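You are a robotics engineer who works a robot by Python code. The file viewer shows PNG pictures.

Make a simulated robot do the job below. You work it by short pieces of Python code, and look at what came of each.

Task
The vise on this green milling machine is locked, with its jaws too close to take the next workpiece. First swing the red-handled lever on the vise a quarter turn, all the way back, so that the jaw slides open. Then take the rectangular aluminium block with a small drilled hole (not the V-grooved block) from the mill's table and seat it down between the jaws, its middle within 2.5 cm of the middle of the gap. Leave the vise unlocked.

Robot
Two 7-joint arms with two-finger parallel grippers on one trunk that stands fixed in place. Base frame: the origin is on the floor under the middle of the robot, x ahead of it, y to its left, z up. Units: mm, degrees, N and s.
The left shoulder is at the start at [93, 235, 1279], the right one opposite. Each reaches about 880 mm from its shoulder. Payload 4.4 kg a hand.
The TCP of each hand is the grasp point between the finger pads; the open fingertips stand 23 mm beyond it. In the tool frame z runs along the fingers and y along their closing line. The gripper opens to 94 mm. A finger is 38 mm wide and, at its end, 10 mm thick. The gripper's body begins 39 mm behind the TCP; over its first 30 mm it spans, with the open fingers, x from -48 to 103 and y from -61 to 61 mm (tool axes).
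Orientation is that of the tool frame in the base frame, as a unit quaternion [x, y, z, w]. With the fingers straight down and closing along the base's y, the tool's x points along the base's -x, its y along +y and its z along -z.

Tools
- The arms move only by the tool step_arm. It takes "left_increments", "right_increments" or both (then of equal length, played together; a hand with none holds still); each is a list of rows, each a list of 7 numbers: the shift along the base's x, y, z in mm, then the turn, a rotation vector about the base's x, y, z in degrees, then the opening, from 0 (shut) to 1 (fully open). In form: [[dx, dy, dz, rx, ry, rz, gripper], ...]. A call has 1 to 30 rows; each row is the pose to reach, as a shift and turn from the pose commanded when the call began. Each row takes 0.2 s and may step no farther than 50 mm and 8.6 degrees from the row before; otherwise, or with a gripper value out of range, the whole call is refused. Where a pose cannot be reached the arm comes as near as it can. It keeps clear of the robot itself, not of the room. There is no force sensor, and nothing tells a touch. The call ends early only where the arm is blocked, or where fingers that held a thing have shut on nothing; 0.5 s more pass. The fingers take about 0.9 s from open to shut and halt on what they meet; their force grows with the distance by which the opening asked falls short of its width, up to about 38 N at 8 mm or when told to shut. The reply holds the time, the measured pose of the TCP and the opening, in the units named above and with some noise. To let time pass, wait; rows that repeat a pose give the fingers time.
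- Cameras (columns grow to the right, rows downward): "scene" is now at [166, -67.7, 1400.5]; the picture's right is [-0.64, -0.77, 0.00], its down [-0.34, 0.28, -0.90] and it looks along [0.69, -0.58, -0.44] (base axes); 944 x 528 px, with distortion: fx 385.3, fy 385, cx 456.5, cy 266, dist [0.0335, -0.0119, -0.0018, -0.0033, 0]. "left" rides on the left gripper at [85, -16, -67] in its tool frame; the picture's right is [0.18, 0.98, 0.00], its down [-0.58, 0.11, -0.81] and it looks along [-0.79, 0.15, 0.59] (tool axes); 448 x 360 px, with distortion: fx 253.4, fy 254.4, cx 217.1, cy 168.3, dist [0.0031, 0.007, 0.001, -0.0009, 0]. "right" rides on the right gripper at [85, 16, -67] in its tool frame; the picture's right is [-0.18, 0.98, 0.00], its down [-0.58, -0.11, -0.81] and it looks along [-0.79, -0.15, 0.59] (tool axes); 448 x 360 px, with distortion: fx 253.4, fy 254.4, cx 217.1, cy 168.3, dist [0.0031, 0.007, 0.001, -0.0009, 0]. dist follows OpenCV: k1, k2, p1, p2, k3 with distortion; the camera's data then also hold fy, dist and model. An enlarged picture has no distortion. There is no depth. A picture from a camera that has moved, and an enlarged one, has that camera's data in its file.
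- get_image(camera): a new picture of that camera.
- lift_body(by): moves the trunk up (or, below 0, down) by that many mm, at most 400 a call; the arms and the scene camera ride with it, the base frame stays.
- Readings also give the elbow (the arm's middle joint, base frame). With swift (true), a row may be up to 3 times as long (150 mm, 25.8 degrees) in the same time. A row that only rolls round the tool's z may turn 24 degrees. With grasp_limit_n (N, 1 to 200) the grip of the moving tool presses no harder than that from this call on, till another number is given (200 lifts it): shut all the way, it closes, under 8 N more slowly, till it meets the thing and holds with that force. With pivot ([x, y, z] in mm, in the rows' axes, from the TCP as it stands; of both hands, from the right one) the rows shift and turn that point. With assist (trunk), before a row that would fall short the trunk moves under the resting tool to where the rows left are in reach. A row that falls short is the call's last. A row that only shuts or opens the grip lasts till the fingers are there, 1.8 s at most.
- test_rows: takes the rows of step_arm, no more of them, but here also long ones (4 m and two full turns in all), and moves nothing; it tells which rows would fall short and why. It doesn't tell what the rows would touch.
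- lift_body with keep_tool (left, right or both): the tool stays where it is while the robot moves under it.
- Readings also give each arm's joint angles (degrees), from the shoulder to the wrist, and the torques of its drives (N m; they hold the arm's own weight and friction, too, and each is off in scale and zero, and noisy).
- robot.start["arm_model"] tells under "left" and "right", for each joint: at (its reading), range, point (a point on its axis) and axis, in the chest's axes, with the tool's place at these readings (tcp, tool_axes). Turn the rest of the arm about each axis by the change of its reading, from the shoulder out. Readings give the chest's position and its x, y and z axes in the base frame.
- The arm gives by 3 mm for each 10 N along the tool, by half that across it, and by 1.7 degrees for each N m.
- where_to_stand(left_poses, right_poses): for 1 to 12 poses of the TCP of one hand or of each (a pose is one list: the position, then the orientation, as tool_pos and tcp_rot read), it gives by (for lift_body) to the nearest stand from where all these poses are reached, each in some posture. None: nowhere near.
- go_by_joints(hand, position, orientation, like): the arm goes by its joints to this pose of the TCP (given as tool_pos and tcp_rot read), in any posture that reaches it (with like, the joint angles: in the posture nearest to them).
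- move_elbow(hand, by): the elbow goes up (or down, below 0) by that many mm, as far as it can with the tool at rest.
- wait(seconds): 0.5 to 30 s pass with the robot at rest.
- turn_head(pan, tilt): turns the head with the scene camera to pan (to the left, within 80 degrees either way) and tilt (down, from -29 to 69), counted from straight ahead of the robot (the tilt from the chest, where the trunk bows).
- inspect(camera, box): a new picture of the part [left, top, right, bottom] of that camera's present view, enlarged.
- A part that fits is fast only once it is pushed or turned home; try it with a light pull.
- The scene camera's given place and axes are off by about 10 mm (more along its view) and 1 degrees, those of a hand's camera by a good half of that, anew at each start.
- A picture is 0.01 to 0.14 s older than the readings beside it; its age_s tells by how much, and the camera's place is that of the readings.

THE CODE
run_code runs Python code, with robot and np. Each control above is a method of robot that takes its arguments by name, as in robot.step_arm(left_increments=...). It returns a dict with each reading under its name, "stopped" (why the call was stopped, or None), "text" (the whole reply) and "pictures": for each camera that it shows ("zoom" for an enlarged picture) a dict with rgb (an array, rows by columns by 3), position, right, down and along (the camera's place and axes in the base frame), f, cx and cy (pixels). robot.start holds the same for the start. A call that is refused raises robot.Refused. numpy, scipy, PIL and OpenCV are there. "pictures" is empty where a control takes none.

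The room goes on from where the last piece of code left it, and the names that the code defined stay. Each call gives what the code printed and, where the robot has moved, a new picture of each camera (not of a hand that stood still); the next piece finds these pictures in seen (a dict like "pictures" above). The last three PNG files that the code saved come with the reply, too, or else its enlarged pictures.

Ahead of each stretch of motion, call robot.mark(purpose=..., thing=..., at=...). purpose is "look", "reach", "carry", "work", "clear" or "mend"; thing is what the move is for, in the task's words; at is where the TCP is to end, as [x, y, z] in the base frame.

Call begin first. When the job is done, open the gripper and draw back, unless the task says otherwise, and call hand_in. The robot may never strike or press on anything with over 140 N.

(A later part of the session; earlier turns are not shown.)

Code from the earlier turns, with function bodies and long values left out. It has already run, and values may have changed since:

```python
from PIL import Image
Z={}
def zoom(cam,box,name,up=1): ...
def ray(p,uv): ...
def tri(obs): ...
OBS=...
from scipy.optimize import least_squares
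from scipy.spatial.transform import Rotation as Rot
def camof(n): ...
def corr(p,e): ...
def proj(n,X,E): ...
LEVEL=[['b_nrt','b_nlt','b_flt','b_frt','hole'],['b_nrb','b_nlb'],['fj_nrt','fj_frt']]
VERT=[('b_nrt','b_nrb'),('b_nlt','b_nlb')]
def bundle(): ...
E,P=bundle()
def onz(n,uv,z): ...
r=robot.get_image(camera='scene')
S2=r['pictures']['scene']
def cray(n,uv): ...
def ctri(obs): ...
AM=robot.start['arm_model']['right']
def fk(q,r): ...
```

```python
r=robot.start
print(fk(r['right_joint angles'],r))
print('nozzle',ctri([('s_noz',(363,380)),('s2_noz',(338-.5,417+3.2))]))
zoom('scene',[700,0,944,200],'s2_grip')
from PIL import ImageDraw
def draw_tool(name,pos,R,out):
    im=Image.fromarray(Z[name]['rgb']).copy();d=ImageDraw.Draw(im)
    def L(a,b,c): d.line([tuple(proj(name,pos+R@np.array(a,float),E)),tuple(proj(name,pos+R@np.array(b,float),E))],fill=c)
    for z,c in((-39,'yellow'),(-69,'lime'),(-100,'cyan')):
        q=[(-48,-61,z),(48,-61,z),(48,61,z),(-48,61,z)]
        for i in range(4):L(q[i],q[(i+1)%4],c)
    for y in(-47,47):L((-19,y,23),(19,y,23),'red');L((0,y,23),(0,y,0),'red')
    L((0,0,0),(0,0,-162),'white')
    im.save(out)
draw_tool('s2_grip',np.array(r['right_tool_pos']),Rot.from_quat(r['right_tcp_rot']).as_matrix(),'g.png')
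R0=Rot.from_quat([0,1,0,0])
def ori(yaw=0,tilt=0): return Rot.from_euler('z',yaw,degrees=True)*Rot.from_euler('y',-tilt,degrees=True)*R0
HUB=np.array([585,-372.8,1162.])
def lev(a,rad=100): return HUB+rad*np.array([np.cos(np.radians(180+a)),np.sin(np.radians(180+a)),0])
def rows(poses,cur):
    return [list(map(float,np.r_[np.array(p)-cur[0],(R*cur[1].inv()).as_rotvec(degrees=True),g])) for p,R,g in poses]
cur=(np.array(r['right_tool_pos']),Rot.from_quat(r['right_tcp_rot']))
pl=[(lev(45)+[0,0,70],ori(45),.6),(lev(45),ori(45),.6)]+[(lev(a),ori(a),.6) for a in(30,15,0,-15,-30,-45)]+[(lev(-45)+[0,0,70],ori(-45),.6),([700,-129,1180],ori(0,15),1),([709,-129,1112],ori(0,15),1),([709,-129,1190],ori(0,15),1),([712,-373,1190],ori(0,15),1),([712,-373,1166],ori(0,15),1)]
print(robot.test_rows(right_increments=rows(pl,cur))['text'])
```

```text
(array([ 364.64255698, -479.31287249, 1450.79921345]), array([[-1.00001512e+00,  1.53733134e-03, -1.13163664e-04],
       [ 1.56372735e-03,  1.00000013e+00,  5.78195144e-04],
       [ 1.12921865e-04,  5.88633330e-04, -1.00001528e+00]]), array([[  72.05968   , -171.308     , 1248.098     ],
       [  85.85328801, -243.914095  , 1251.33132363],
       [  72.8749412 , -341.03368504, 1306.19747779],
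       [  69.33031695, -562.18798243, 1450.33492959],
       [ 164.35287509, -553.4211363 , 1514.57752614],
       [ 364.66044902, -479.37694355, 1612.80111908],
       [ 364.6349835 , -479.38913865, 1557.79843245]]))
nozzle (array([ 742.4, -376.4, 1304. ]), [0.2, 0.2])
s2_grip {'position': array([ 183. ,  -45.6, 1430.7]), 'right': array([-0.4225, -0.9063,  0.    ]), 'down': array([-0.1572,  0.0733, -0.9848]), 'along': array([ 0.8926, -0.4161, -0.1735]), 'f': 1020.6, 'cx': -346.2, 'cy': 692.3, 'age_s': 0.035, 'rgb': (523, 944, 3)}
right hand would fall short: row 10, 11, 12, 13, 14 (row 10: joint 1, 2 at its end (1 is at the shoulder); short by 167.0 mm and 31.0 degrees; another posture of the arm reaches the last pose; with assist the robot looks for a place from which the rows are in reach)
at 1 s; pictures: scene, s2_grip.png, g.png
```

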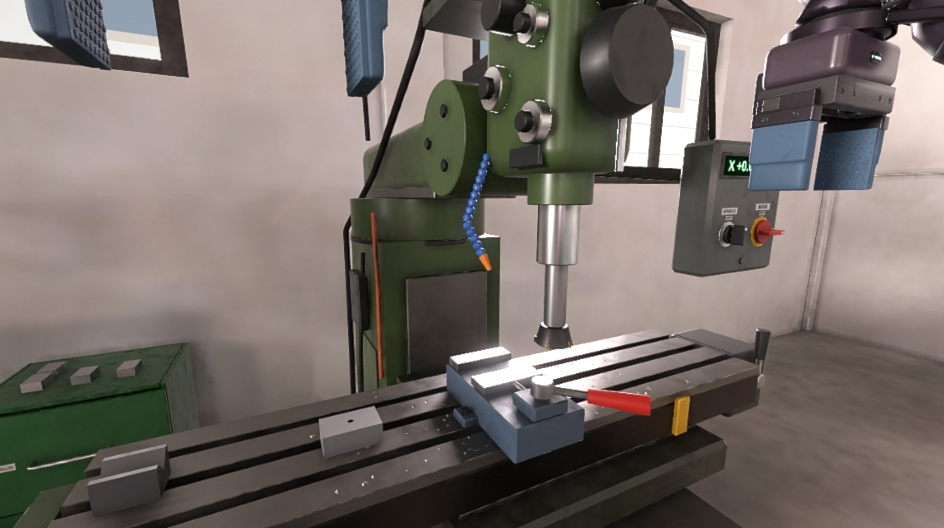

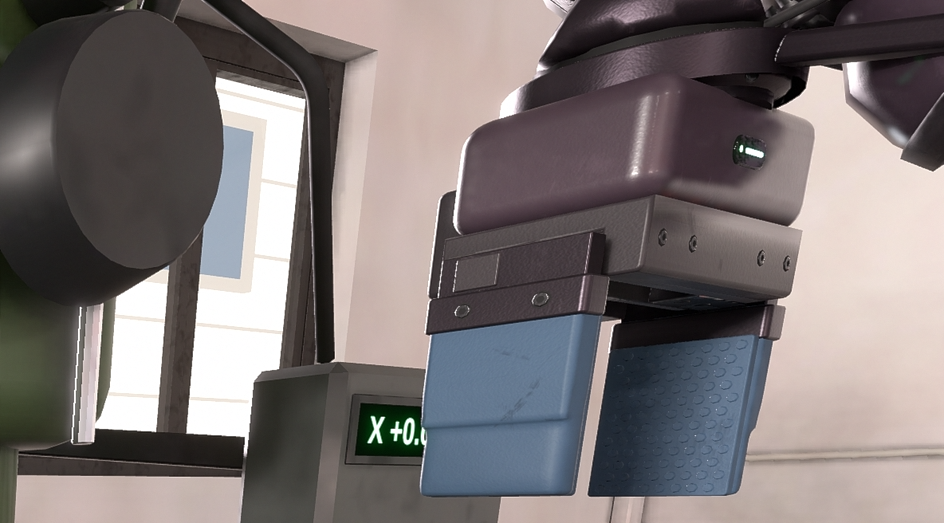

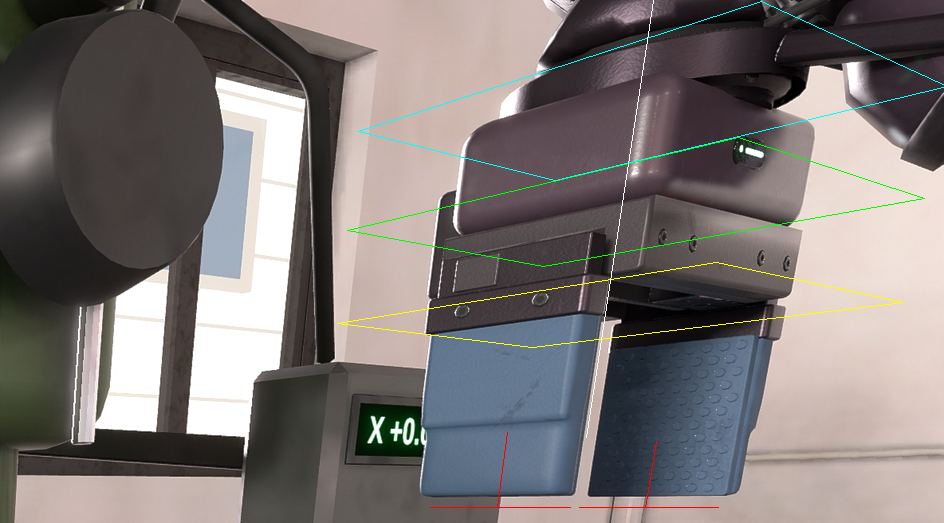

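```python
lo=np.array(AM['range'])[:,0];hi=np.array(AM['range'])[:,1]
def ik(p,R,q0,ez=None,r=robot.start):
    def res(q):
        x,M,pts=fk(q,r)
        U,_,Vt=np.linalg.svd(M)
        e=list(x-np.array(p))+list(3*(Rot.from_matrix(U@Vt)*R.inv()).as_rotvec(degrees=True))+list(.003*(q-q0))
        if ez is not None:e.append(.1*(pts[3][2]-ez))
        return e
    s=least_squares(res,np.clip(q0,lo+.1,hi-.1),bounds=(lo,hi))
    return s.x,np.linalg.norm(s.fun[:6])
np.set_printoptions(suppress=True,linewidth=200)
for ez in (1300,1380,1450):
    q=np.array([110,70,60,90,128,-90,20.]);print('ez',ez)
    for p,R,g in pl:
        q,e=ik(p,R,q,ez);print(np.round(p),q.round(0),round(e,1),fk(q,r)[2][3].round(0))
```

```text
ez 1300
[ 514. -444. 1232.] [  55.   90.  -30.  105.  100. -105.  -13.] 0.0 [ 216. -594. 1300.]
[ 514. -444. 1162.] [ 53.  92. -40. 108.  98. -93. -13.] 0.0 [ 204. -598. 1300.]
[ 498. -423. 1162.] [ 51.  92. -38. 113.  98. -93.   6.] 0.0 [ 200. -599. 1300.]
[ 488. -399. 1162.] [ 53.  92. -39. 117.  99. -93.  25.] 0.0 [ 205. -598. 1300.]
[ 485. -373. 1162.] [ 57.  90. -42. 119.  99. -93.  45.] 0.0 [ 218. -593. 1300.]
[ 488. -347. 1162.] [ 62.  87. -47. 120.  99. -93.  64.] 0.0 [ 238. -586. 1300.]
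[ 498. -323. 1162.] [ 68.  84. -51. 120.  98. -93.  82.] 0.0 [ 261. -575. 1300.]
[ 514. -302. 1162.] [ 72.  81. -55. 117.  98. -93.  99.] 0.0 [ 285. -562. 1300.]
[ 514. -302. 1232.] [  72.   78.  -44.  114.  102. -105.  100.] 0.0 [ 296. -555. 1300.]
[ 700 -129 1180] [ 90.  48. -68.  84.  82. -87.  55.] 0.0 [ 436. -394. 1300.]
[ 709 -129 1112] [ 92.  47. -80.  83.  84. -76.  56.] 0.0 [ 439. -388. 1300.]
[ 709 -129 1190] [ 90.  47. -66.  81.  81. -88.  53.] 0.0 [ 439. -387. 1300.]
[ 712 -373 1190] [ 81.  68. -62.  79.  87. -84.  29.] 0.0 [ 354. -509. 1300.]
[ 712 -373 1166] [ 82.  69. -66.  80.  88. -80.  29.] 0.0 [ 352. -511. 1300.]
ez 1380
[ 514. -444. 1232.] [ 94.  98. -81. 106. 108. -91. -16.] 0.0 [ 197. -583. 1380.]
[ 514. -444. 1162.] [ 99.  97. -96. 109. 105. -79. -16.] 0.0 [ 201. -581. 1380.]
[ 498. -423. 1162.] [ 98.  98. -95. 114. 104. -79.   3.] 0.0 [ 196. -583. 1380.]
[ 488. -399. 1162.] [ 98.  97. -93. 118. 104. -79.  23.] 0.0 [ 199. -582. 1380.]
[ 485. -373. 1162.] [ 98.  96. -91. 120. 104. -79.  42.] 0.0 [ 211. -578. 1380.]
[ 488. -347. 1162.] [ 98.  93. -90. 121. 104. -79.  61.] 0.0 [ 230. -571. 1380.]
[ 498. -323. 1162.] [ 98.  89. -90. 120. 104. -79.  79.] 0.0 [ 252. -561. 1380.]
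[ 514. -302. 1162.] [ 99.  85. -90. 118. 104. -79.  96.] 0.0 [ 276. -548. 1380.]
[ 514. -302. 1232.] [ 97.  85. -76. 115. 109. -91.  96.] 0.0 [ 272. -551. 1380.]
[ 700 -129 1180] [105.  50. -92.  84.  96. -72.  55.] 0.0 [ 425. -382. 1380.]
[ 709 -129 1112] [ 107.   47. -105.   83.  100.  -60.   56.] 0.0 [ 434. -360. 1380.]
[ 709 -129 1190] [105.  50. -91.  82.  97. -73.  53.] 0.0 [ 427. -377. 1380.]
[ 712 -373 1190] [102.  71. -97.  79. 103. -69.  27.] 0.0 [ 347. -495. 1380.]
[ 712 -373 1166] [ 103.   71. -101.   80.  104.  -65.   28.] 0.0 [ 349. -492. 1380.]
ez 1450
[ 514. -444. 1232.] [ 141.   93. -137.  105.  115.  -78.  -21.] 0.0 [ 190. -555. 1450.]
[ 514. -444. 1162.] [ 137.   90. -144.  108.  113.  -67.  -21.] 0.0 [ 209. -549. 1450.]
[ 498. -423. 1162.] [ 139.   91. -144.  113.  112.  -67.   -1.] 0.0 [ 202. -551. 1450.]
[ 488. -399. 1162.] [ 138.   91. -142.  117.  110.  -67.   18.] 0.0 [ 203. -551. 1450.]
[ 485. -373. 1162.] [ 136.   90. -137.  119.  110.  -67.   38.] 0.0 [ 213. -547. 1450.]
[ 488. -347. 1162.] [ 132.   88. -132.  120.  110.  -67.   57.] 0.0 [ 229. -541. 1450.]
[ 498. -323. 1162.] [ 128.   85. -127.  120.  110.  -67.   75.] 0.0 [ 250. -530. 1450.]
[ 514. -302. 1162.] [ 125.   81. -123.  117.  111.  -67.   92.] 0.0 [ 273. -517. 1450.]
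[ 514. -302. 1232.] [ 125.   84. -112.  115.  115.  -78.   91.] 0.0 [ 256. -527. 1450.]
[ 700 -129 1180] [ 120.   47. -116.   84.  113.  -58.   51.] 0.0 [ 410. -343. 1450.]
[ 709 -129 1112] [ 122.   39. -132.   82.  123.  -43.   47.] 0.0 [ 422. -295. 1450.]
[ 709 -129 1190] [ 120.   46. -116.   81.  114.  -59.   49.] 0.0 [ 411. -339. 1450.]
[ 712 -373 1190] [ 121.   66. -130.   79.  122.  -55.   21.] 0.0 [ 348. -452. 1450.]
[ 712 -373 1166] [ 121.   64. -134.   79.  125.  -51.   20.] 0.0 [ 355. -443. 1450.]
at 1 s; pictures: none, as the robot has not moved
```

```python
pre=lev(45)+[0,0,65]
qg,e=ik(pre,ori(45),np.array([58,90,-35,105,100,-103,-13.]),1310)
q0=np.array(robot.start['right_joint angles'])
for s in np.linspace(0,1,6):
    x,M,pts=fk(q0+(qg-q0)*s,robot.start);print(x.round(0),pts[3].round(0))
robot.mark(purpose='reach',thing='red-handled lever on the vise',at=[float(v) for v in lev(45)+[0,0,3]])
r=robot.go_by_joints(hand='right',position=pre.tolist(),orientation=ori(45).as_quat().tolist(),like=qg.tolist());print(r['text'])
zoom('scene',[500,250,760,450],'s3')
draw_tool('s3',np.array(r['right_tool_pos']),Rot.from_quat(r['right_tcp_rot']).as_matrix(),'g.png')
zoom('right',[0,0,448,360],'r3',2)
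for k in ['hub','h_in','h_end','v_nlt','p_nlt']: print(k,proj('r3',P[k],E).round(1))
```

```text
[ 365. -479. 1451.] [  69. -562. 1450.]
[ 393. -496. 1406.] [  90. -580. 1419.]
[ 424. -500. 1359.] [ 115. -593. 1388.]
[ 455. -492. 1313.] [ 145. -599. 1359.]
[ 486. -473. 1268.] [ 177. -600. 1333.]
[ 514. -444. 1227.] [ 212. -594. 1310.]
t: 3.3
left_tool_pos: [386.5, -45.8, 1500.0]
left_tcp_rot: [0.001, 1.0, -0.001, 0.0]
left_finger_gap: 94.0
left_joint angles: [125.1, 36.0, -51.5, 89.2, -53.2, 115.0, -83.3]
left_joint torques: [19.2, 6.89, 7.05, -6.46, 0.28, -0.08, 0.28]
left_elbow: [394.4, 262.2, 1498.5]
right_tool_pos: [514.8, -442.9, 1227.9]
right_tcp_rot: [-0.384, 0.923, 0.002, -0.001]
right_finger_gap: 94.1
right_joint angles: [56.4, 90.7, -33.6, 105.3, 100.7, -102.7, -13.4]
right_joint torques: [14.74, 15.17, 10.67, -0.54, -0.14, 0.16, 0.2]
right_elbow: [213.2, -595.2, 1305.5]
trunk travel left (down, up): [-258.0, 130.0]
chest position: [52.4, 0.4, 1249.6]
chest axes: [[0.9965, 0.0001, -0.083], [-0.0001, 1.0, 0.0001], [0.083, -0.0001, 0.9965]]
head pan, tilt: [-25.0, 10.0]
s3 {'position': array([ 182.4,  -45.7, 1432. ]), 'right': array([-0.4223, -0.9065, -0.0001]), 'down': array([-0.1572,  0.0733, -0.9848]), 'along': array([ 0.8927, -0.4159, -0.1735]), 'f': 1010.5, 'cx': 20.1, 'cy': 42.0, 'age_s': 0.037, 'rgb': (523, 944, 3)}
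r3 {'position': array([ 442.6, -493.7, 1294.5]), 'right': array([-0.5679,  0.8231,  0.0036]), 'down': array([0.4878, 0.3331, 0.8069]), 'along': array([ 0.6629,  0.46  , -0.5907]), 'f': 508.4, 'cx': 433.7, 'cy': 336.3, 'age_s': 0.042, 'rgb': (716, 896, 3)}
hub [469.9 360. ]
h_in [447.5 242.8]
h_end [404.   30.1]
v_nlt [584.3 301.7]
p_nlt [546.4 313.9]
at 3 s; pictures: scene, right, s3.png, g.png, r3.png
```

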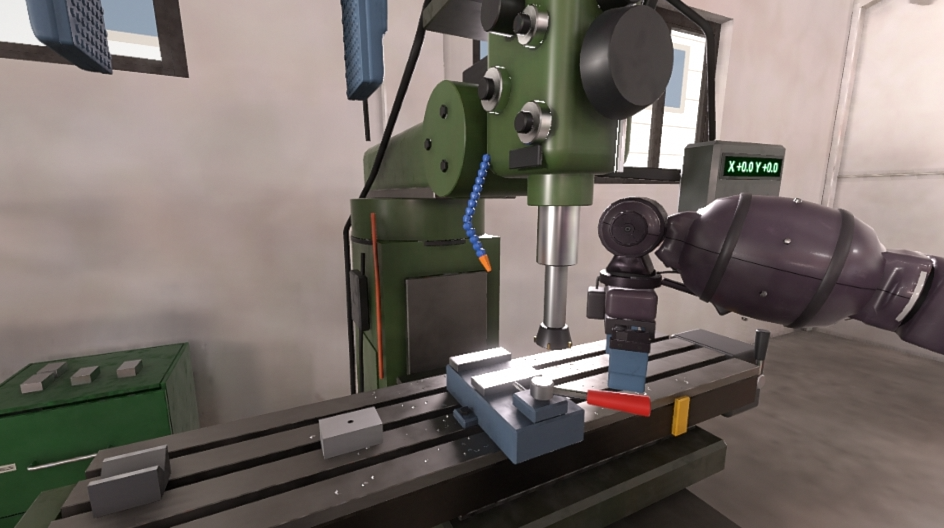

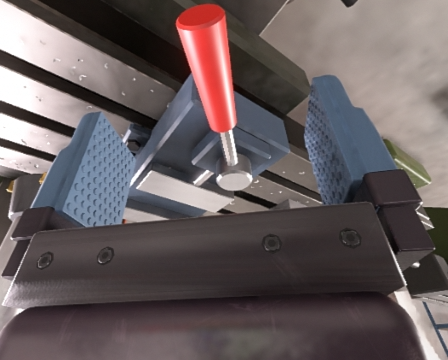

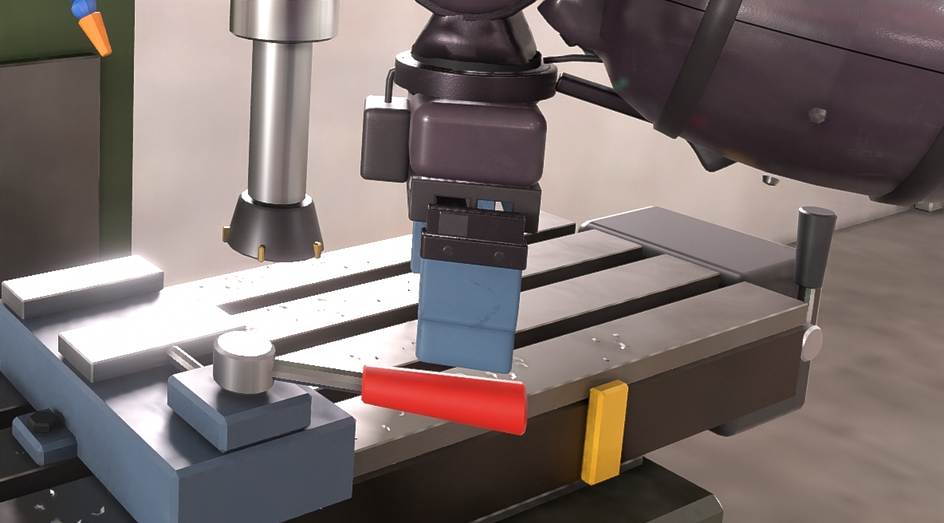

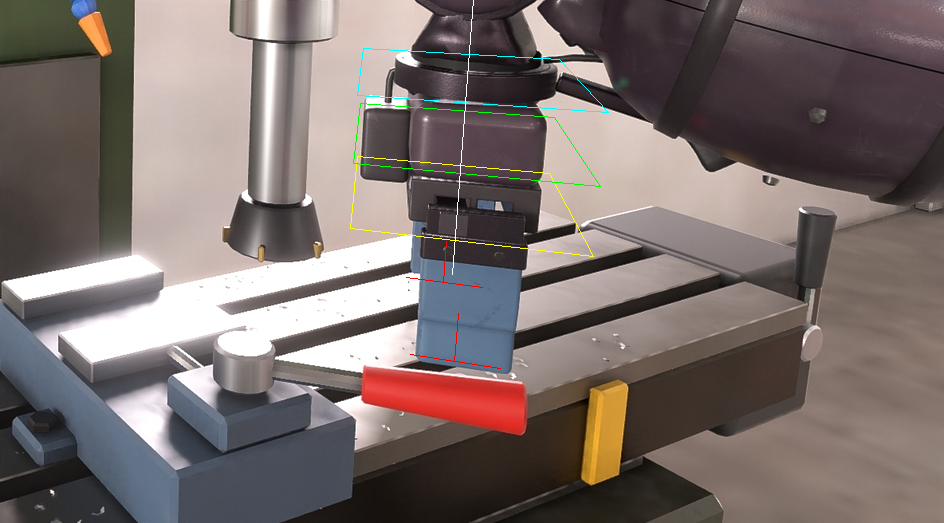

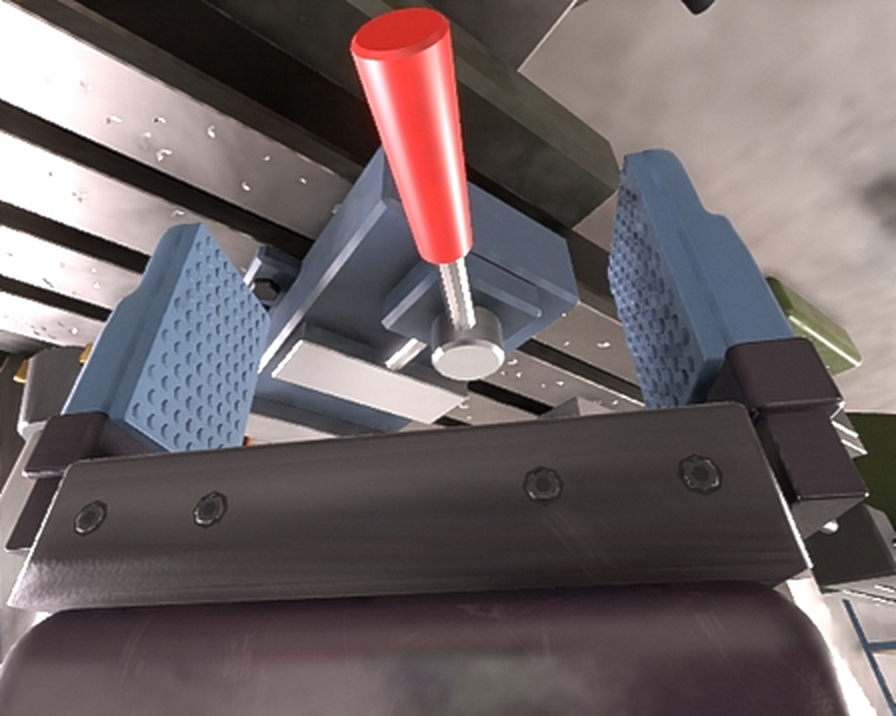

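```python
r3=r
OBS['hub']+=[('r3',(468,360)),('s3',(244,342)),('s2_vise',(431,231))]
OBS['h_end']+=[('r3',(399,31))]
OBS['v_nlt']+=[('r3',(578,303)),('s2_vise',(344,395))]
OBS['v_nlb']+=[('r3',(564,239)),('s2_vise',(342,501))]
OBS['p_nlt']+=[('r3',(542,314))]
OBS['fj_nrt']+=[('s2_vise',(329,141.5))]
OBS['mj_frt']=[('r_v2',(265,430)),('r3',(273,374))]
OBS['mj_nrt']=[('r_v2',(259,291)),('r3',(303,340))]
OBS['mj_nlt']=[('s_vise',(258,264)),('r3',(466,397)),('s2_vise',(240,254))]
OBS['noz']=[('s_noz',(363,380)),('s2_noz',(338,417))]
LEVEL[2]=['fj_nrt','fj_frt','mj_frt','mj_nrt','mj_nlt']
zoom('left',[0,0,448,360],'l3',2)
def tp(r,h='right'): return np.array(r[h+'_tool_pos']),Rot.from_quat(r[h+'_tcp_rot'])
def bundle2():
    keys=list(OBS)
    x0=np.concatenate([np.zeros(18),[28,32,19,-52]]+[tri(OBS[k])[0] for k in keys])
    def un(x): return {'s':x[:6],'l':x[6:12],'r':x[12:18]},x[18:22],{k:x[22+3*i:25+3*i] for i,k in enumerate(keys)}
    def toolobs(t):
        xs,a,b,zs=t;sc=[(xs,-a,zs),(xs,-b,zs),(xs,b,zs),(xs,a,zs)]
        o=[('r3',tp(r3),p,uv,1) for p,uv in zip(sc,[(90,516),(210,508),(543,484),(699,473)])]
        o+=[('l3',tp(r3,'left'),p,uv,.7) for p,uv in zip(sc[1:],[(224,516),(692,537),(854,544)])]
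        o+=[('s2_grip',tp(robot.start),p,uv,.7) for p,uv in zip(sc,[(787,263),(762,257),(693,243),(662,237)])]
        o+=[('s2_grip',tp(robot.start),(-19,-47,23),(588,496),.5),('s2_grip',tp(robot.start),(19,-47,23),(728,496),.5),('s3',tp(r3),(0,56,23),(464,367),.7)]
        o+=[('r3',tp(r3),(19,-47,23),(203,221),.3),('r3',tp(r3),(19,47,23),(624,151),.3)]
        return o
    def res(x):
        E,t,P=un(x);r=[]
        for k in keys:
            for n,uv in OBS[k]:
                r+=list((proj(n,P[k],E)-uv)/max(Z[n]['f']*0.001,1.5))
        for n,(p,R),q,uv,w in toolobs(t): r+=list(w*(proj(n,p+R.apply(q),E)-uv)/1.5)
        r+=list(E['s']/np.array([6,6,10,.6,.6,.6]))
        for c in 'lr': r+=list(E[c]/np.array([3.5,3.5,5,.35,.35,.35]))
        for g in LEVEL:
            z=np.array([P[k][2] for k in g]);r+=list((z-z.mean())/.2)
        for a,b in VERT: r+=list((P[a][:2]-P[b][:2])/.3)
        return np.array(r)
    s=least_squares(res,x0,loss='soft_l1',f_scale=2)
    E,t,P=un(s.x)
    print('cost',s.cost,{c:e.round(2) for c,e in E.items()},t.round(1))
    for k in keys: print(k,P[k].round(1),[np.round(proj(n,P[k],E)-uv,0).tolist() for n,uv in OBS[k]])
    for n,(p,R),q,uv,w in toolobs(t): print(n,np.round(q),(proj(n,p+R.apply(q),E)-uv).round(1))
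    return E,P
E,P=bundle2()
```

```text
l3 {'position': array([ 301.4,  -60.7, 1568.5]), 'right': array([-0.1834,  0.9831, -0.0013]), 'down': array([0.5817, 0.1095, 0.806 ]), 'along': array([ 0.7924,  0.147 , -0.5919]), 'f': 508.4, 'cx': 433.7, 'cy': 336.3, 'age_s': 0.048, 'rgb': (716, 896, 3)}
cost 24.90444753030982 {'s': array([ 1.74,  6.14,  0.9 , -0.12,  0.26,  0.31]), 'l': array([ 0.3 ,  3.22, 13.65,  0.18,  0.05,  0.74]), 'r': array([ 3.98,  3.21, -4.79,  0.45,  0.27,  0.11])} [ 25.8  40.4  22.1 -49.4]
b_nrt [ 685.6 -166.5 1105.9] [[0.0, -0.0], [1.0, -0.0], [1.0, 1.0]]
b_nlt [ 685.3  -86.4 1105.9] [[1.0, 1.0], [1.0, 0.0], [-0.0, 0.0]]
b_flt [ 735.4  -86.4 1105.9] [[-0.0, -1.0], [-0.0, -0.0], [0.0, -0.0]]
b_frt [ 735.5 -166.6 1105.9] [[0.0, 1.0], [-0.0, 0.0], [-0.0, -0.0]]
b_nrb [ 685.6 -166.5 1075.9] [[-1.0, 1.0], [-2.0, 0.0], [0.0, 0.0]]
b_nlb [ 685.3  -86.4 1075.9] [[0.0, 1.0], [0.0, 1.0], [0.0, 1.0]]
hole [ 710.6 -126.6 1105.9] [[1.0, 0.0], [1.0, 0.0], [0.0, 0.0]]
v_nlt [ 562.4 -310.9 1125.6] [[-3.0, 1.0], [-2.0, 1.0], [1.0, -1.0], [0.0, -0.0]]
v_nlb [ 562.5 -311.1 1078.7] [[-1.0, -1.0], [2.0, -2.0], [-2.0, -1.0], [-0.0, 1.0], [0.0, -0.0]]
p_nlt [ 563.8 -340.3 1146.4] [[-2.0, 0.0], [-1.0, -0.0], [-0.0, 0.0]]
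p_nlb [ 564.4 -341.1 1129.4] [[0.0, -5.0], [2.0, 0.0], [-1.0, -3.0]]
hub [ 586.2 -369.7 1171.8] [[0.0, 0.0], [1.0, -0.0], [-1.0, 0.0], [0.0, 1.0], [0.0, -0.0]]
h_end [ 490.5 -465.2 1160.3] [[-1.0, -2.0], [-1.0, -2.0], [-0.0, 1.0]]
h_in [ 543.7 -413.  1159.3] [[1.0, 1.0], [0.0, 1.0]]
fj_nrt [ 745.9 -424.  1140.9] [[-0.0, 1.0], [0.0, 2.0], [1.0, 1.0]]
fj_frt [ 779.8 -424.1 1140.9] [[0.0, 0.0], [0.0, 0.0]]
fj_nrb [ 746.7 -424.3 1128.7] [[0.0, 0.0], [0.0, 0.0]]
mj_frt [ 695.8 -424.4 1140.9] [[-1.0, 0.0], [1.0, 0.0]]
mj_nrt [ 653.9 -424.2 1140.9] [[0.0, 1.0], [0.0, -1.0]]
mj_nlt [ 654.6 -315.4 1140.9] [[-0.0, -1.0], [0.0, 0.0], [0.0, 1.0]]
noz [ 751.6 -378.6 1300.3] [[0.0, -0.0], [-0.0, 0.0]]
r3 [ 26. -40. -49.] [ 0.3 -0.7]
r3 [ 26. -22. -49.] [ 0.1 -0.8]
r3 [ 26.  22. -49.] [-0.6  0.6]
r3 [ 26.  40. -49.] [0.9 0.9]
l3 [ 26. -22. -49.] [-0.2  1.1]
l3 [ 26.  22. -49.] [ 1.4 -0.4]
l3 [ 26.  40. -49.] [-1.4 -0.7]
s2_grip [ 26. -40. -49.] [0.8 0.9]
s2_grip [ 26. -22. -49.] [-0.1  1.2]
s2_grip [ 26.  22. -49.] [0.4 0.2]
s2_grip [ 26.  40. -49.] [ 0.6 -0.6]
s2_grip [-19 -47  23] [-0.2  2.1]
s2_grip [ 19 -47  23] [-0.8  0.6]
s3 [ 0 56 23] [ 0.3 -3.5]
r3 [ 19 -47  23] [ 4.7 -3.7]
r3 [19 47 23] [-6.8  2.1]
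at 3 s; pictures: l3.png
```

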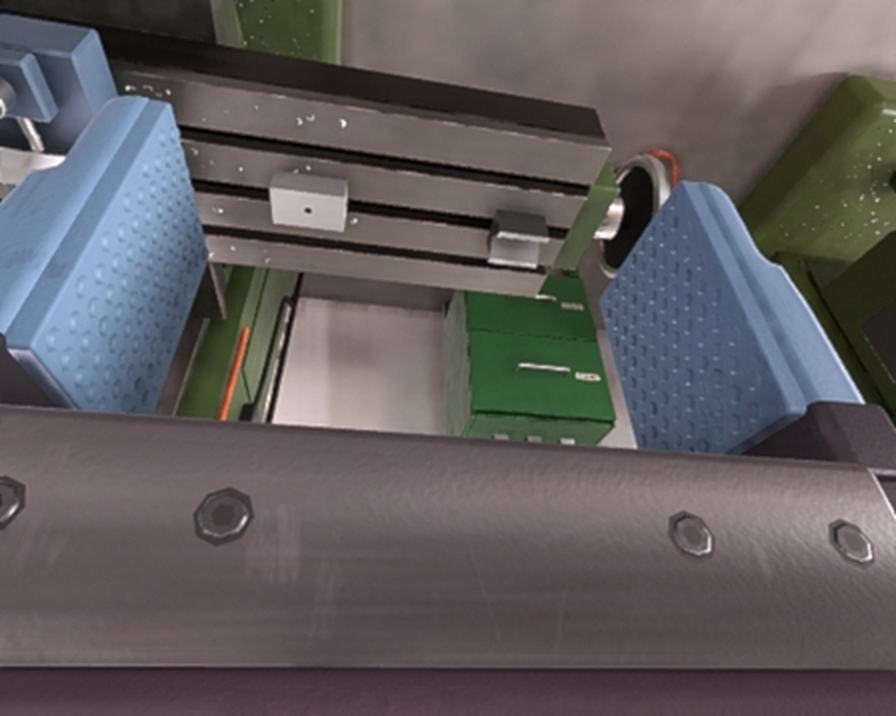

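```python
HUB=np.array([586.2,-369.7,1163.])
CMD=[pre.copy(),ori(45)]
def play(poses,**kw):
    global CMD
    r=robot.step_arm(right_increments=rows(poses,CMD),**kw)
    CMD=[np.array(poses[-1][0],float),poses[-1][1]]
    p,R=tp(r)
    print('t',r['t'],'stopped',r['stopped'],'pos',p,'err',(p-CMD[0]).round(1),(R*CMD[1].inv()).as_rotvec(degrees=True).round(1),'gap',r['right_finger_gap'],'\n q',r['right_joint angles'],'tau',r['right_joint torques'],'elbow',r['right_elbow'])
    return r
def ease(s): return s*s*(3-2*s)
ps=[(pre+(lev(45)-pre)*ease(s),ori(45),1-.55*s) for s in np.linspace(0,1,6)[1:]]+[(lev(45),ori(45),0)]
r=play(ps,grasp_limit_n=25)
```

```text
t 6.2 stopped None pos [ 516.  -439.3 1162.4] err [ 0.5  1.1 -0.6] [ 0.2  0.2 -0.1] gap 22.6 
 q [50.0, 89.6, -35.4, 107.9, 96.7, -95.6, -12.5] tau [15.12, 15.83, 10.26, -0.27, -0.21, 0.13, 0.22] elbow [211.4, -597.2, 1287.5]
at 6 s; pictures: scene, right
```

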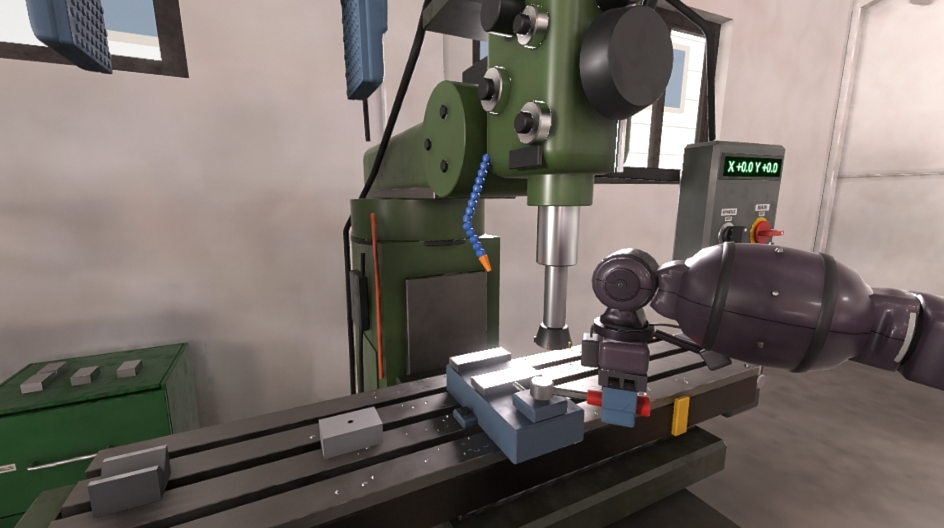

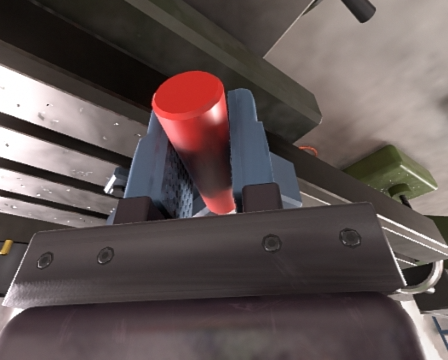

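```python
rg=r
def wrench(r,r0):
    q=np.array(r['right_joint angles']);x,M,_=fk(q,r);J=np.zeros((3,7))
    for i in range(7):
        d=np.zeros(7);d[i]=.01;J[:,i]=(fk(q+d,r)[0]-x)/np.radians(.01)/1000
    return np.linalg.lstsq(J.T,np.array(r['right_joint torques'])-np.array(r0['right_joint torques']),rcond=None)[0].round(1)
def ang(r):
    d=tp(r)[0]-HUB;return np.degrees(np.arctan2(-d[1],-d[0]))
print(robot.test_rows(right_increments=rows([(lev(a),ori(a),0) for a in np.linspace(40,-45,18)],CMD))['text'])
robot.mark(purpose='work',thing='red-handled lever on the vise',at=lev(-45).tolist())
r=play([(lev(a),ori(a),0) for a in (43.5,41)])
F=wrench(r,rg);print(ang(rg),ang(r),F)
if ang(rg)-ang(r)>2.5 and np.linalg.norm(F)<25:
    r=play([(lev(a),ori(a),0) for a in [38,34]+list(np.linspace(29,-36,14))+[-40,-43,-44.5]])
    print(ang(r),wrench(r,rg))
zoom('scene',[430,310,680,470],'s4')
```

```text
every row is in reach
t 7.1 stopped None pos [ 514.  -437.9 1162.5] err [ 3.3 -2.6 -0.5] [0.1 0.  0.8] gap 22.6 
 q [49.9, 89.9, -35.2, 108.7, 96.8, -95.3, -8.9] tau [13.88, 14.9, 9.92, 2.97, 1.38, -0.6, 0.7] elbow [205.6, -597.2, 1289.6]
44.75409687672929 43.368083046173965 [-9.8  5.6 -0.1]
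s4 {'position': array([ 183.4,  -46.3, 1431.8]), 'right': array([-0.4224, -0.9064, -0.0001]), 'down': array([-0.158 ,  0.0738, -0.9847]), 'along': array([ 0.8925, -0.4159, -0.1744]), 'f': 1267.2, 'cx': 149.4, 'cy': -144.9, 'age_s': 0.048, 'rgb': (523, 944, 3)}
at 7 s; pictures: scene, right, s4.png
```

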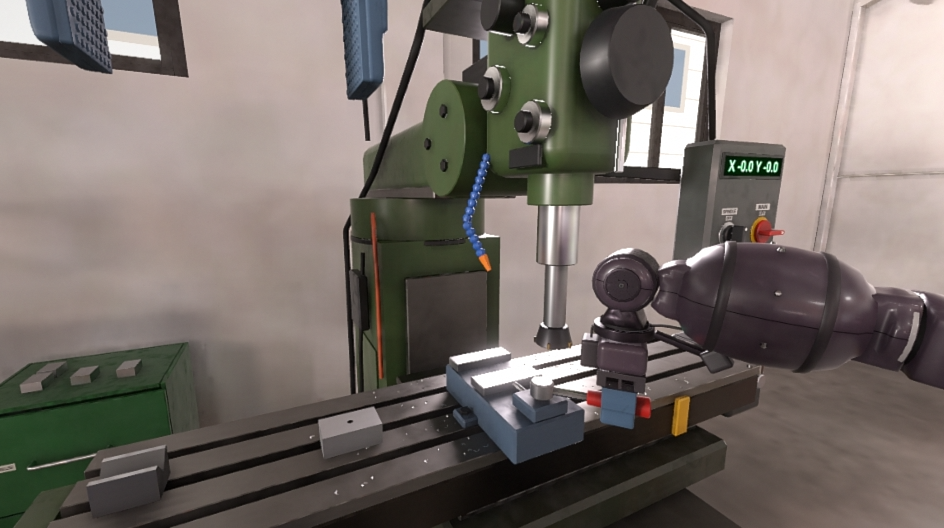

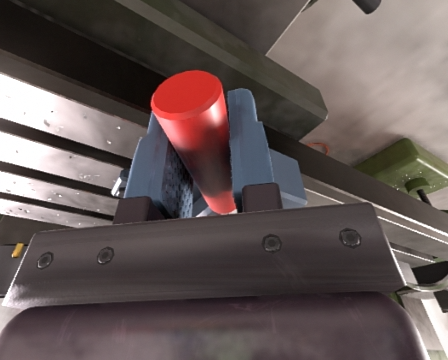

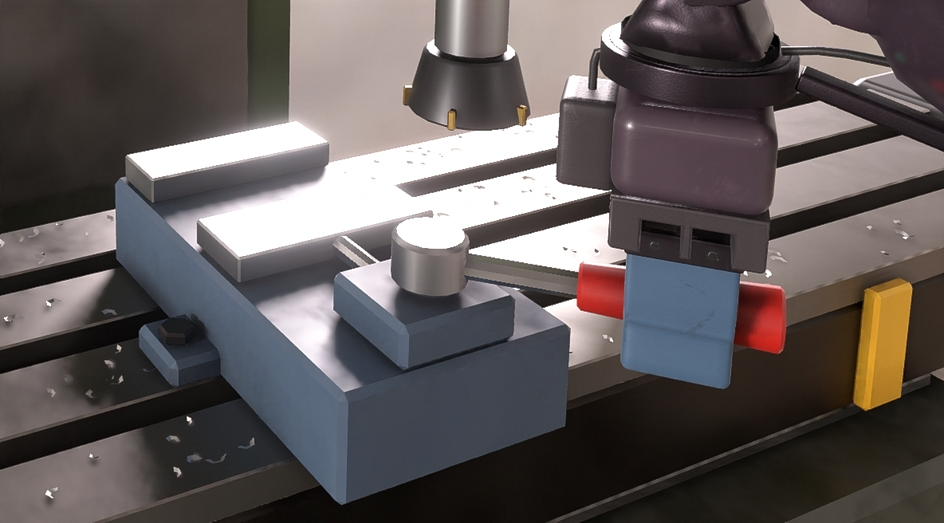

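```python
a0=ang(r)
r=play([(lev(a),ori(a),0) for a in (39,37)])
F=wrench(r,rg);print(a0,ang(r),F)
if a0-ang(r)>2.8 and np.linalg.norm(F)<20:
    r=play([(lev(a),ori(a),0) for a in [34]+list(np.linspace(29,-36,14))+[-40,-43,-45]])
    print(ang(r),wrench(r,rg))
zoom('scene',[430,310,680,470],'s4')
```

```text
t 7.8 stopped None pos [ 510.1 -434.8 1163. ] err [ 3.8 -4.9  0. ] [ 0.  -0.1  1.1] gap 22.6 
 q [49.8, 90.2, -35.2, 109.9, 96.8, -95.1, -4.2] tau [14.99, 13.64, 10.61, 4.84, 2.4, -0.04, 0.92] elbow [205.3, -599.1, 1289.5]
43.368083046173965 40.545444774724345 [-11.5  11.1   1.5]
t 11.8 stopped None pos [ 515.2 -302.4 1162.7] err [-0.3 -3.4 -0.3] [-0.3 -0.   0.1] gap 22.6 
 q [63.0, 76.2, -42.5, 117.0, 94.6, -100.8, 99.6] tau [19.33, 6.65, 10.95, 1.61, 0.45, 1.56, 0.27] elbow [296.4, -559.7, 1257.9]
-43.467506667785 [ 7.8 20.9 -0.5]
s4 {'position': array([ 183.3,  -46.8, 1430.1]), 'right': array([-0.4224, -0.9064, -0.0008]), 'down': array([-0.1572,  0.0741, -0.9848]), 'along': array([ 0.8927, -0.4158, -0.1738]), 'f': 1267.2, 'cx': 149.4, 'cy': -144.9, 'age_s': 0.046, 'rgb': (523, 944, 3)}
at 12 s; pictures: scene, right, s4.png
```

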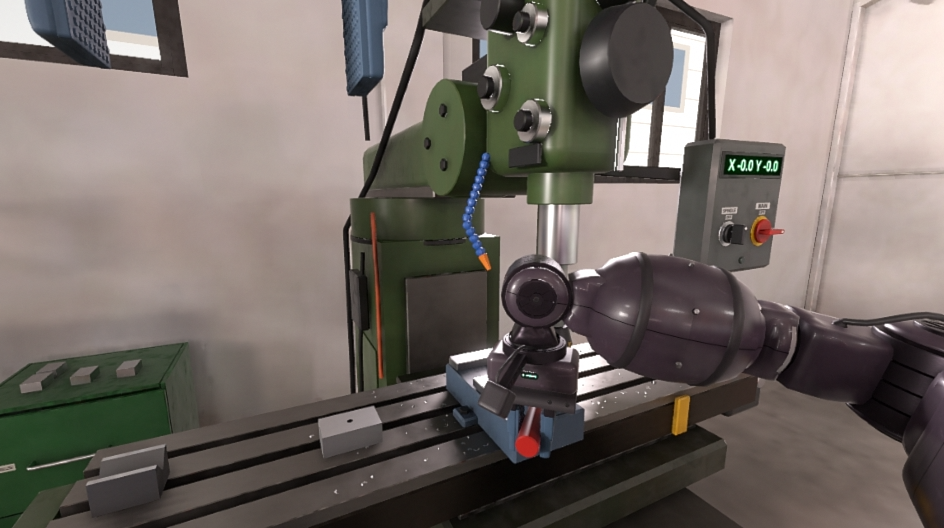

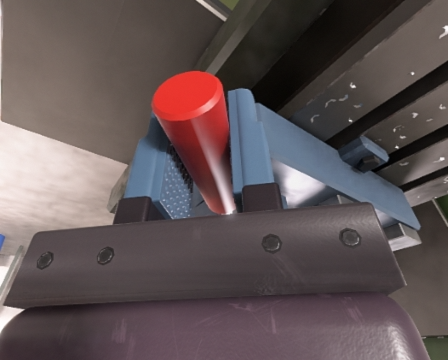

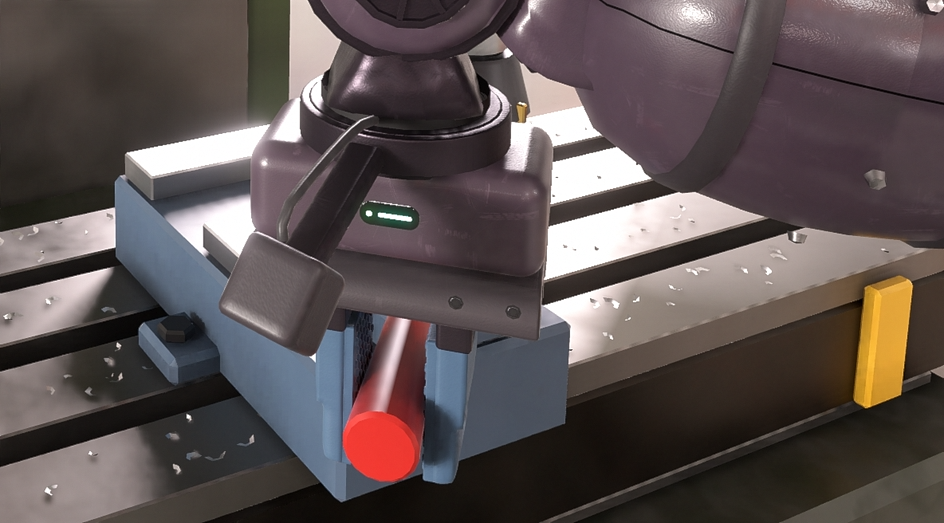

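```python
he=onz('s4',(381,447),1160.3);d=he-HUB;print(he,np.degrees(np.arctan2(-d[1],-d[0])),np.hypot(*d[:2]))
print('jaw',onz('s4',(204,224),1140.9),onz('s2_vise',(198,218),1140.9))
r=play([(lev(a),ori(a+.8),0) for a in (-46.5,-47.5)])
print(ang(r),wrench(r,rg))
zoom('scene',[430,310,680,470],'s5')
```

```text
[ 488.4 -275.1 1160.3] -44.04714349669901 136.06616037795735
jaw [ 687.9 -314.7 1140.9] [ 695.9 -314.9 1140.9]
t 12.7 stopped None pos [ 515.1 -301.2 1162.6] err [-3.5 -5.2 -0.4] [-0.3 -0.   0.8] gap 22.6 
 q [63.3, 75.6, -42.7, 116.6, 94.4, -101.0, 100.7] tau [22.32, 5.71, 12.06, 0.42, 0.07, 2.32, 0.84] elbow [296.8, -555.6, 1256.1]
-43.93300998810223 [14.2 23.9  2.7]
s5 {'position': array([ 182.2,  -47.8, 1430.3]), 'right': array([-0.4225, -0.9064, -0.0018]), 'down': array([-0.1564,  0.0749, -0.9849]), 'along': array([ 0.8928, -0.4158, -0.1734]), 'f': 1267.2, 'cx': 149.4, 'cy': -144.9, 'age_s': 0.026, 'rgb': (523, 944, 3)}
at 13 s; pictures: scene, s5.png
```

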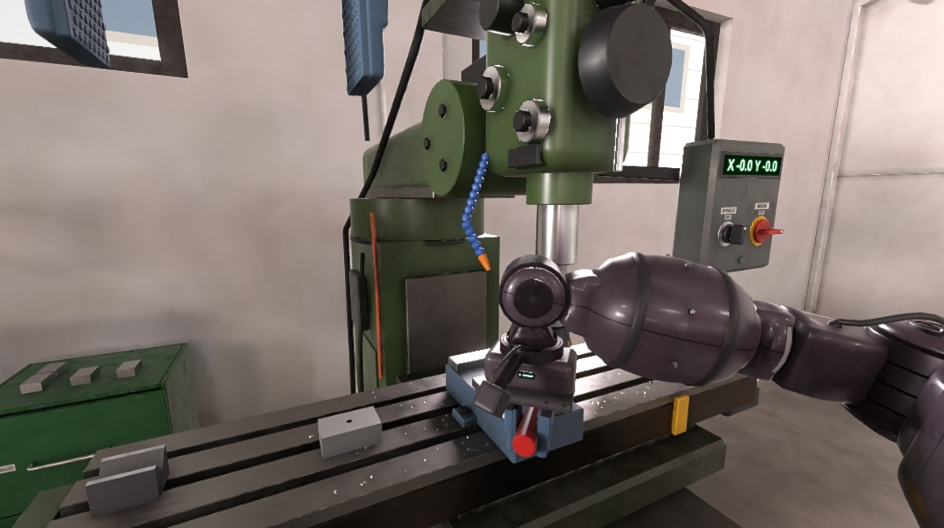

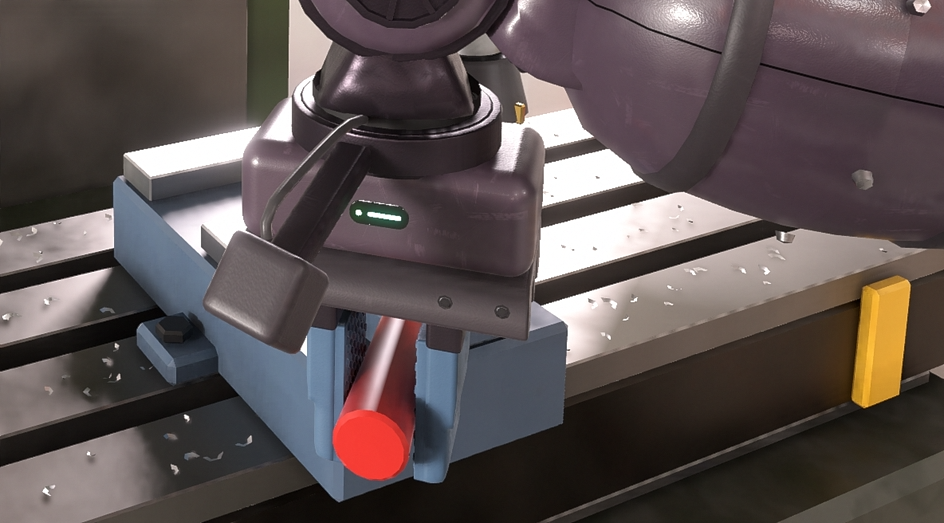

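```python
he=onz('s5',(371,444),1160.3);d=he-HUB;print(he,np.degrees(np.arctan2(-d[1],-d[0])))
a=-44.3
up=lev(a)+[0,4,62]
robot.mark(purpose='clear',thing='red-handled lever on the vise',at=up.tolist())
r=play([(lev(-45),ori(-45),.3),(lev(a),ori(-45),.45),(lev(a)+[0,0,2],ori(-45),.6),(lev(a)+[0,0,14],ori(-45),.8),(lev(a)+[0,0,42],ori(-45),1),(up,ori(-43),1)])
BC=np.array([710.5,-126.5,1075.9])
G=BC+[-4,0,34]
RG=ori(0,20)
preb=G+[-14,0,62]
qg,e=ik(preb,RG,np.array([102,50,-88,84,93,-72,55.]),1370,r);print(qg.round(1),e)
q0=np.array(r['right_joint angles'])
for s in np.linspace(0,1,8):
    x,M,pts=fk(q0+(qg-q0)*s,r);print(x.round(0),pts[3].round(0),pts[5].round(0))
zoom('scene',[430,310,680,470],'s6')
```

```text
[ 490.5 -274.1 1160.3] -44.9700492554656
t 14.3 stopped None pos [ 512.1 -295.  1226.8] err [-2.5  0.9  1.8] [-0.  -0.1  0. ] gap 93.9 
 q [73.5, 78.3, -46.0, 115.1, 101.9, -103.1, 98.5] tau [18.56, 9.52, 10.2, -0.73, -0.22, 0.28, 0.18] elbow [296.5, -550.7, 1303.1]
[103.2  52.  -89.7  89.7  88.9 -70.3  60.7] 5.185464819867632e-05
[ 513. -296. 1226.] [ 297. -554. 1302.] [ 512. -296. 1388.]
[ 542. -270. 1215.] [ 321. -537. 1304.] [ 537. -275. 1376.]
[ 570. -243. 1204.] [ 344. -518. 1309.] [ 560. -252. 1365.]
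[ 596. -216. 1194.] [ 364. -496. 1317.] [ 580. -227. 1355.]
[ 621. -191. 1185.] [ 383. -473. 1327.] [ 597. -201. 1345.]
[ 645. -167. 1178.] [ 399. -448. 1340.] [ 612. -175. 1336.]
[ 669. -145. 1173.] [ 412. -422. 1354.] [ 626. -150. 1329.]
[ 693. -126. 1172.] [ 422. -395. 1370.] [ 637. -126. 1324.]
s6 {'position': array([ 182.9,  -45.8, 1430.8]), 'right': array([-0.4225, -0.9064, -0.0001]), 'down': array([-0.1572,  0.0734, -0.9848]), 'along': array([ 0.8927, -0.416 , -0.1734]), 'f': 1267.2, 'cx': 149.4, 'cy': -144.9, 'age_s': 0.053, 'rgb': (523, 944, 3)}
at 14 s; pictures: scene, right, s6.png
```

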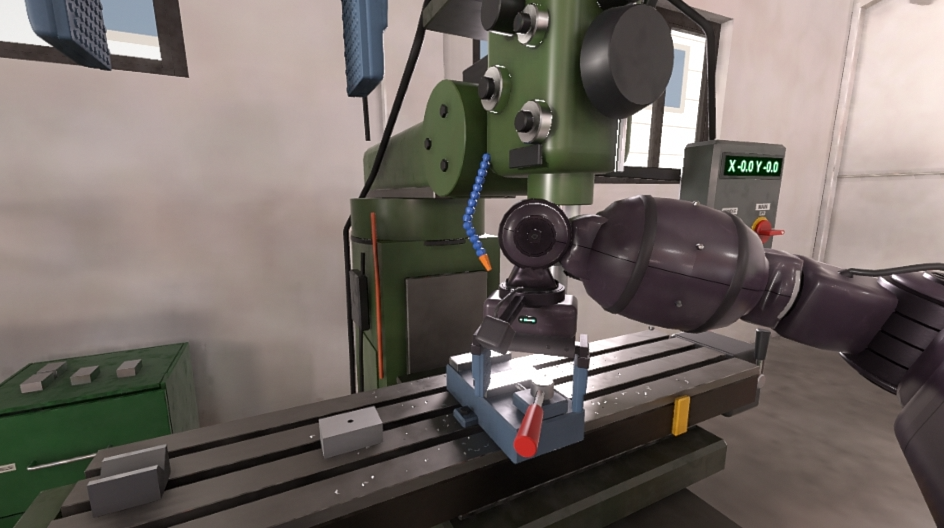

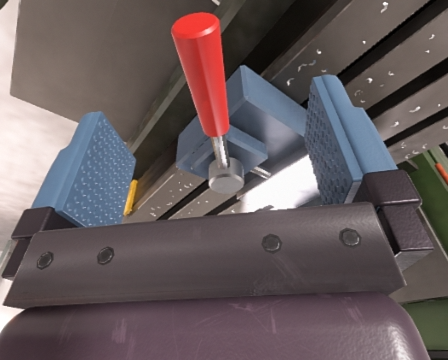

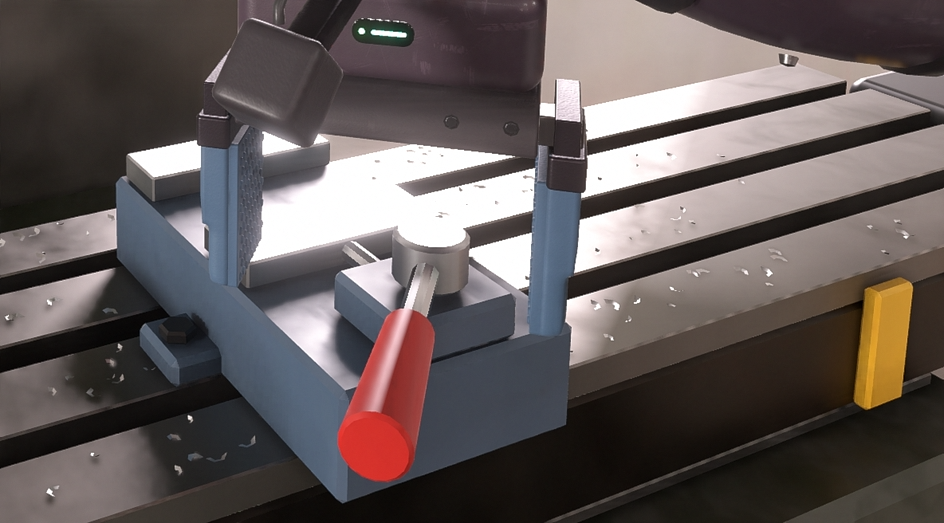

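```python
he=onz('s6',(376,446),1160.3);d=he-HUB;print(he,np.degrees(np.arctan2(-d[1],-d[0])))
robot.mark(purpose='reach',thing='aluminium block with a small drilled hole',at=G.tolist())
r=robot.go_by_joints(hand='right',position=preb.tolist(),orientation=RG.as_quat().tolist(),like=qg.tolist());print(r['text'])
CMD=[preb.copy(),RG];r7=r
zoom('right',[90,30,350,238],'r7',2)
for k in ['b_nrt','b_nlt','b_flt','b_frt','b_nrb','b_nlb','hole']: print(k,proj('r7',P[k],E).round(1))
zoom('scene',[430,310,680,470],'s7')
```

```text
[ 490.2 -273.9 1160.3] -44.9402546832674
t: 16.4
left_tool_pos: [385.9, -45.7, 1500.3]
left_tcp_rot: [0.001, 1.0, -0.001, 0.0]
left_finger_gap: 94.0
left_joint angles: [125.1, 36.0, -51.5, 89.2, -53.2, 115.1, -83.3]
left_joint torques: [18.36, 7.71, 7.32, -6.03, 0.19, -0.16, 0.25]
left_elbow: [397.3, 262.2, 1497.7]
right_tool_pos: [692.0, -126.2, 1171.6]
right_tcp_rot: [-0.001, 0.985, 0.002, 0.173]
right_finger_gap: 93.9
right_joint angles: [101.4, 51.9, -87.3, 89.6, 87.6, -71.7, 60.4]
right_joint torques: [26.07, 6.43, 10.4, -1.6, -0.47, 0.35, 0.2]
right_elbow: [424.1, -398.8, 1363.3]
trunk travel left (down, up): [-258.0, 130.0]
chest position: [51.2, -0.3, 1249.3]
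chest axes: [[0.9965, 0.0001, -0.0831], [-0.0001, 1.0, 0.0], [0.0831, 0.0, 0.9965]]
head pan, tilt: [-25.0, 10.0]
r7 {'position': array([ 590. , -110.4, 1207.1]), 'right': array([0.1681, 0.9838, 0.063 ]), 'down': array([ 0.2719, -0.1076,  0.9563]), 'along': array([ 0.9475, -0.1437, -0.2855]), 'f': 874.0, 'cx': 437.7, 'cy': 476.7, 'age_s': 0.023, 'rgb': (716, 896, 3)}
b_nrt [106.8  36.3]
b_nlt [643.6 -69.1]
b_flt [628.5 156.5]
b_frt [232.9 219.6]
b_nrb [ 115.4 -113. ]
b_nlb [ 616.3 -224.5]
hole [398.3 104. ]
s7 {'position': array([ 181.9,  -45.6, 1431.8]), 'right': array([-0.4224, -0.9064, -0.0002]), 'down': array([-0.1568,  0.0733, -0.9849]), 'along': array([ 0.8928, -0.416 , -0.1731]), 'f': 1267.2, 'cx': 149.4, 'cy': -144.9, 'age_s': 0.051, 'rgb': (523, 944, 3)}
at 16 s; pictures: scene, right, r7.png, s7.png
```

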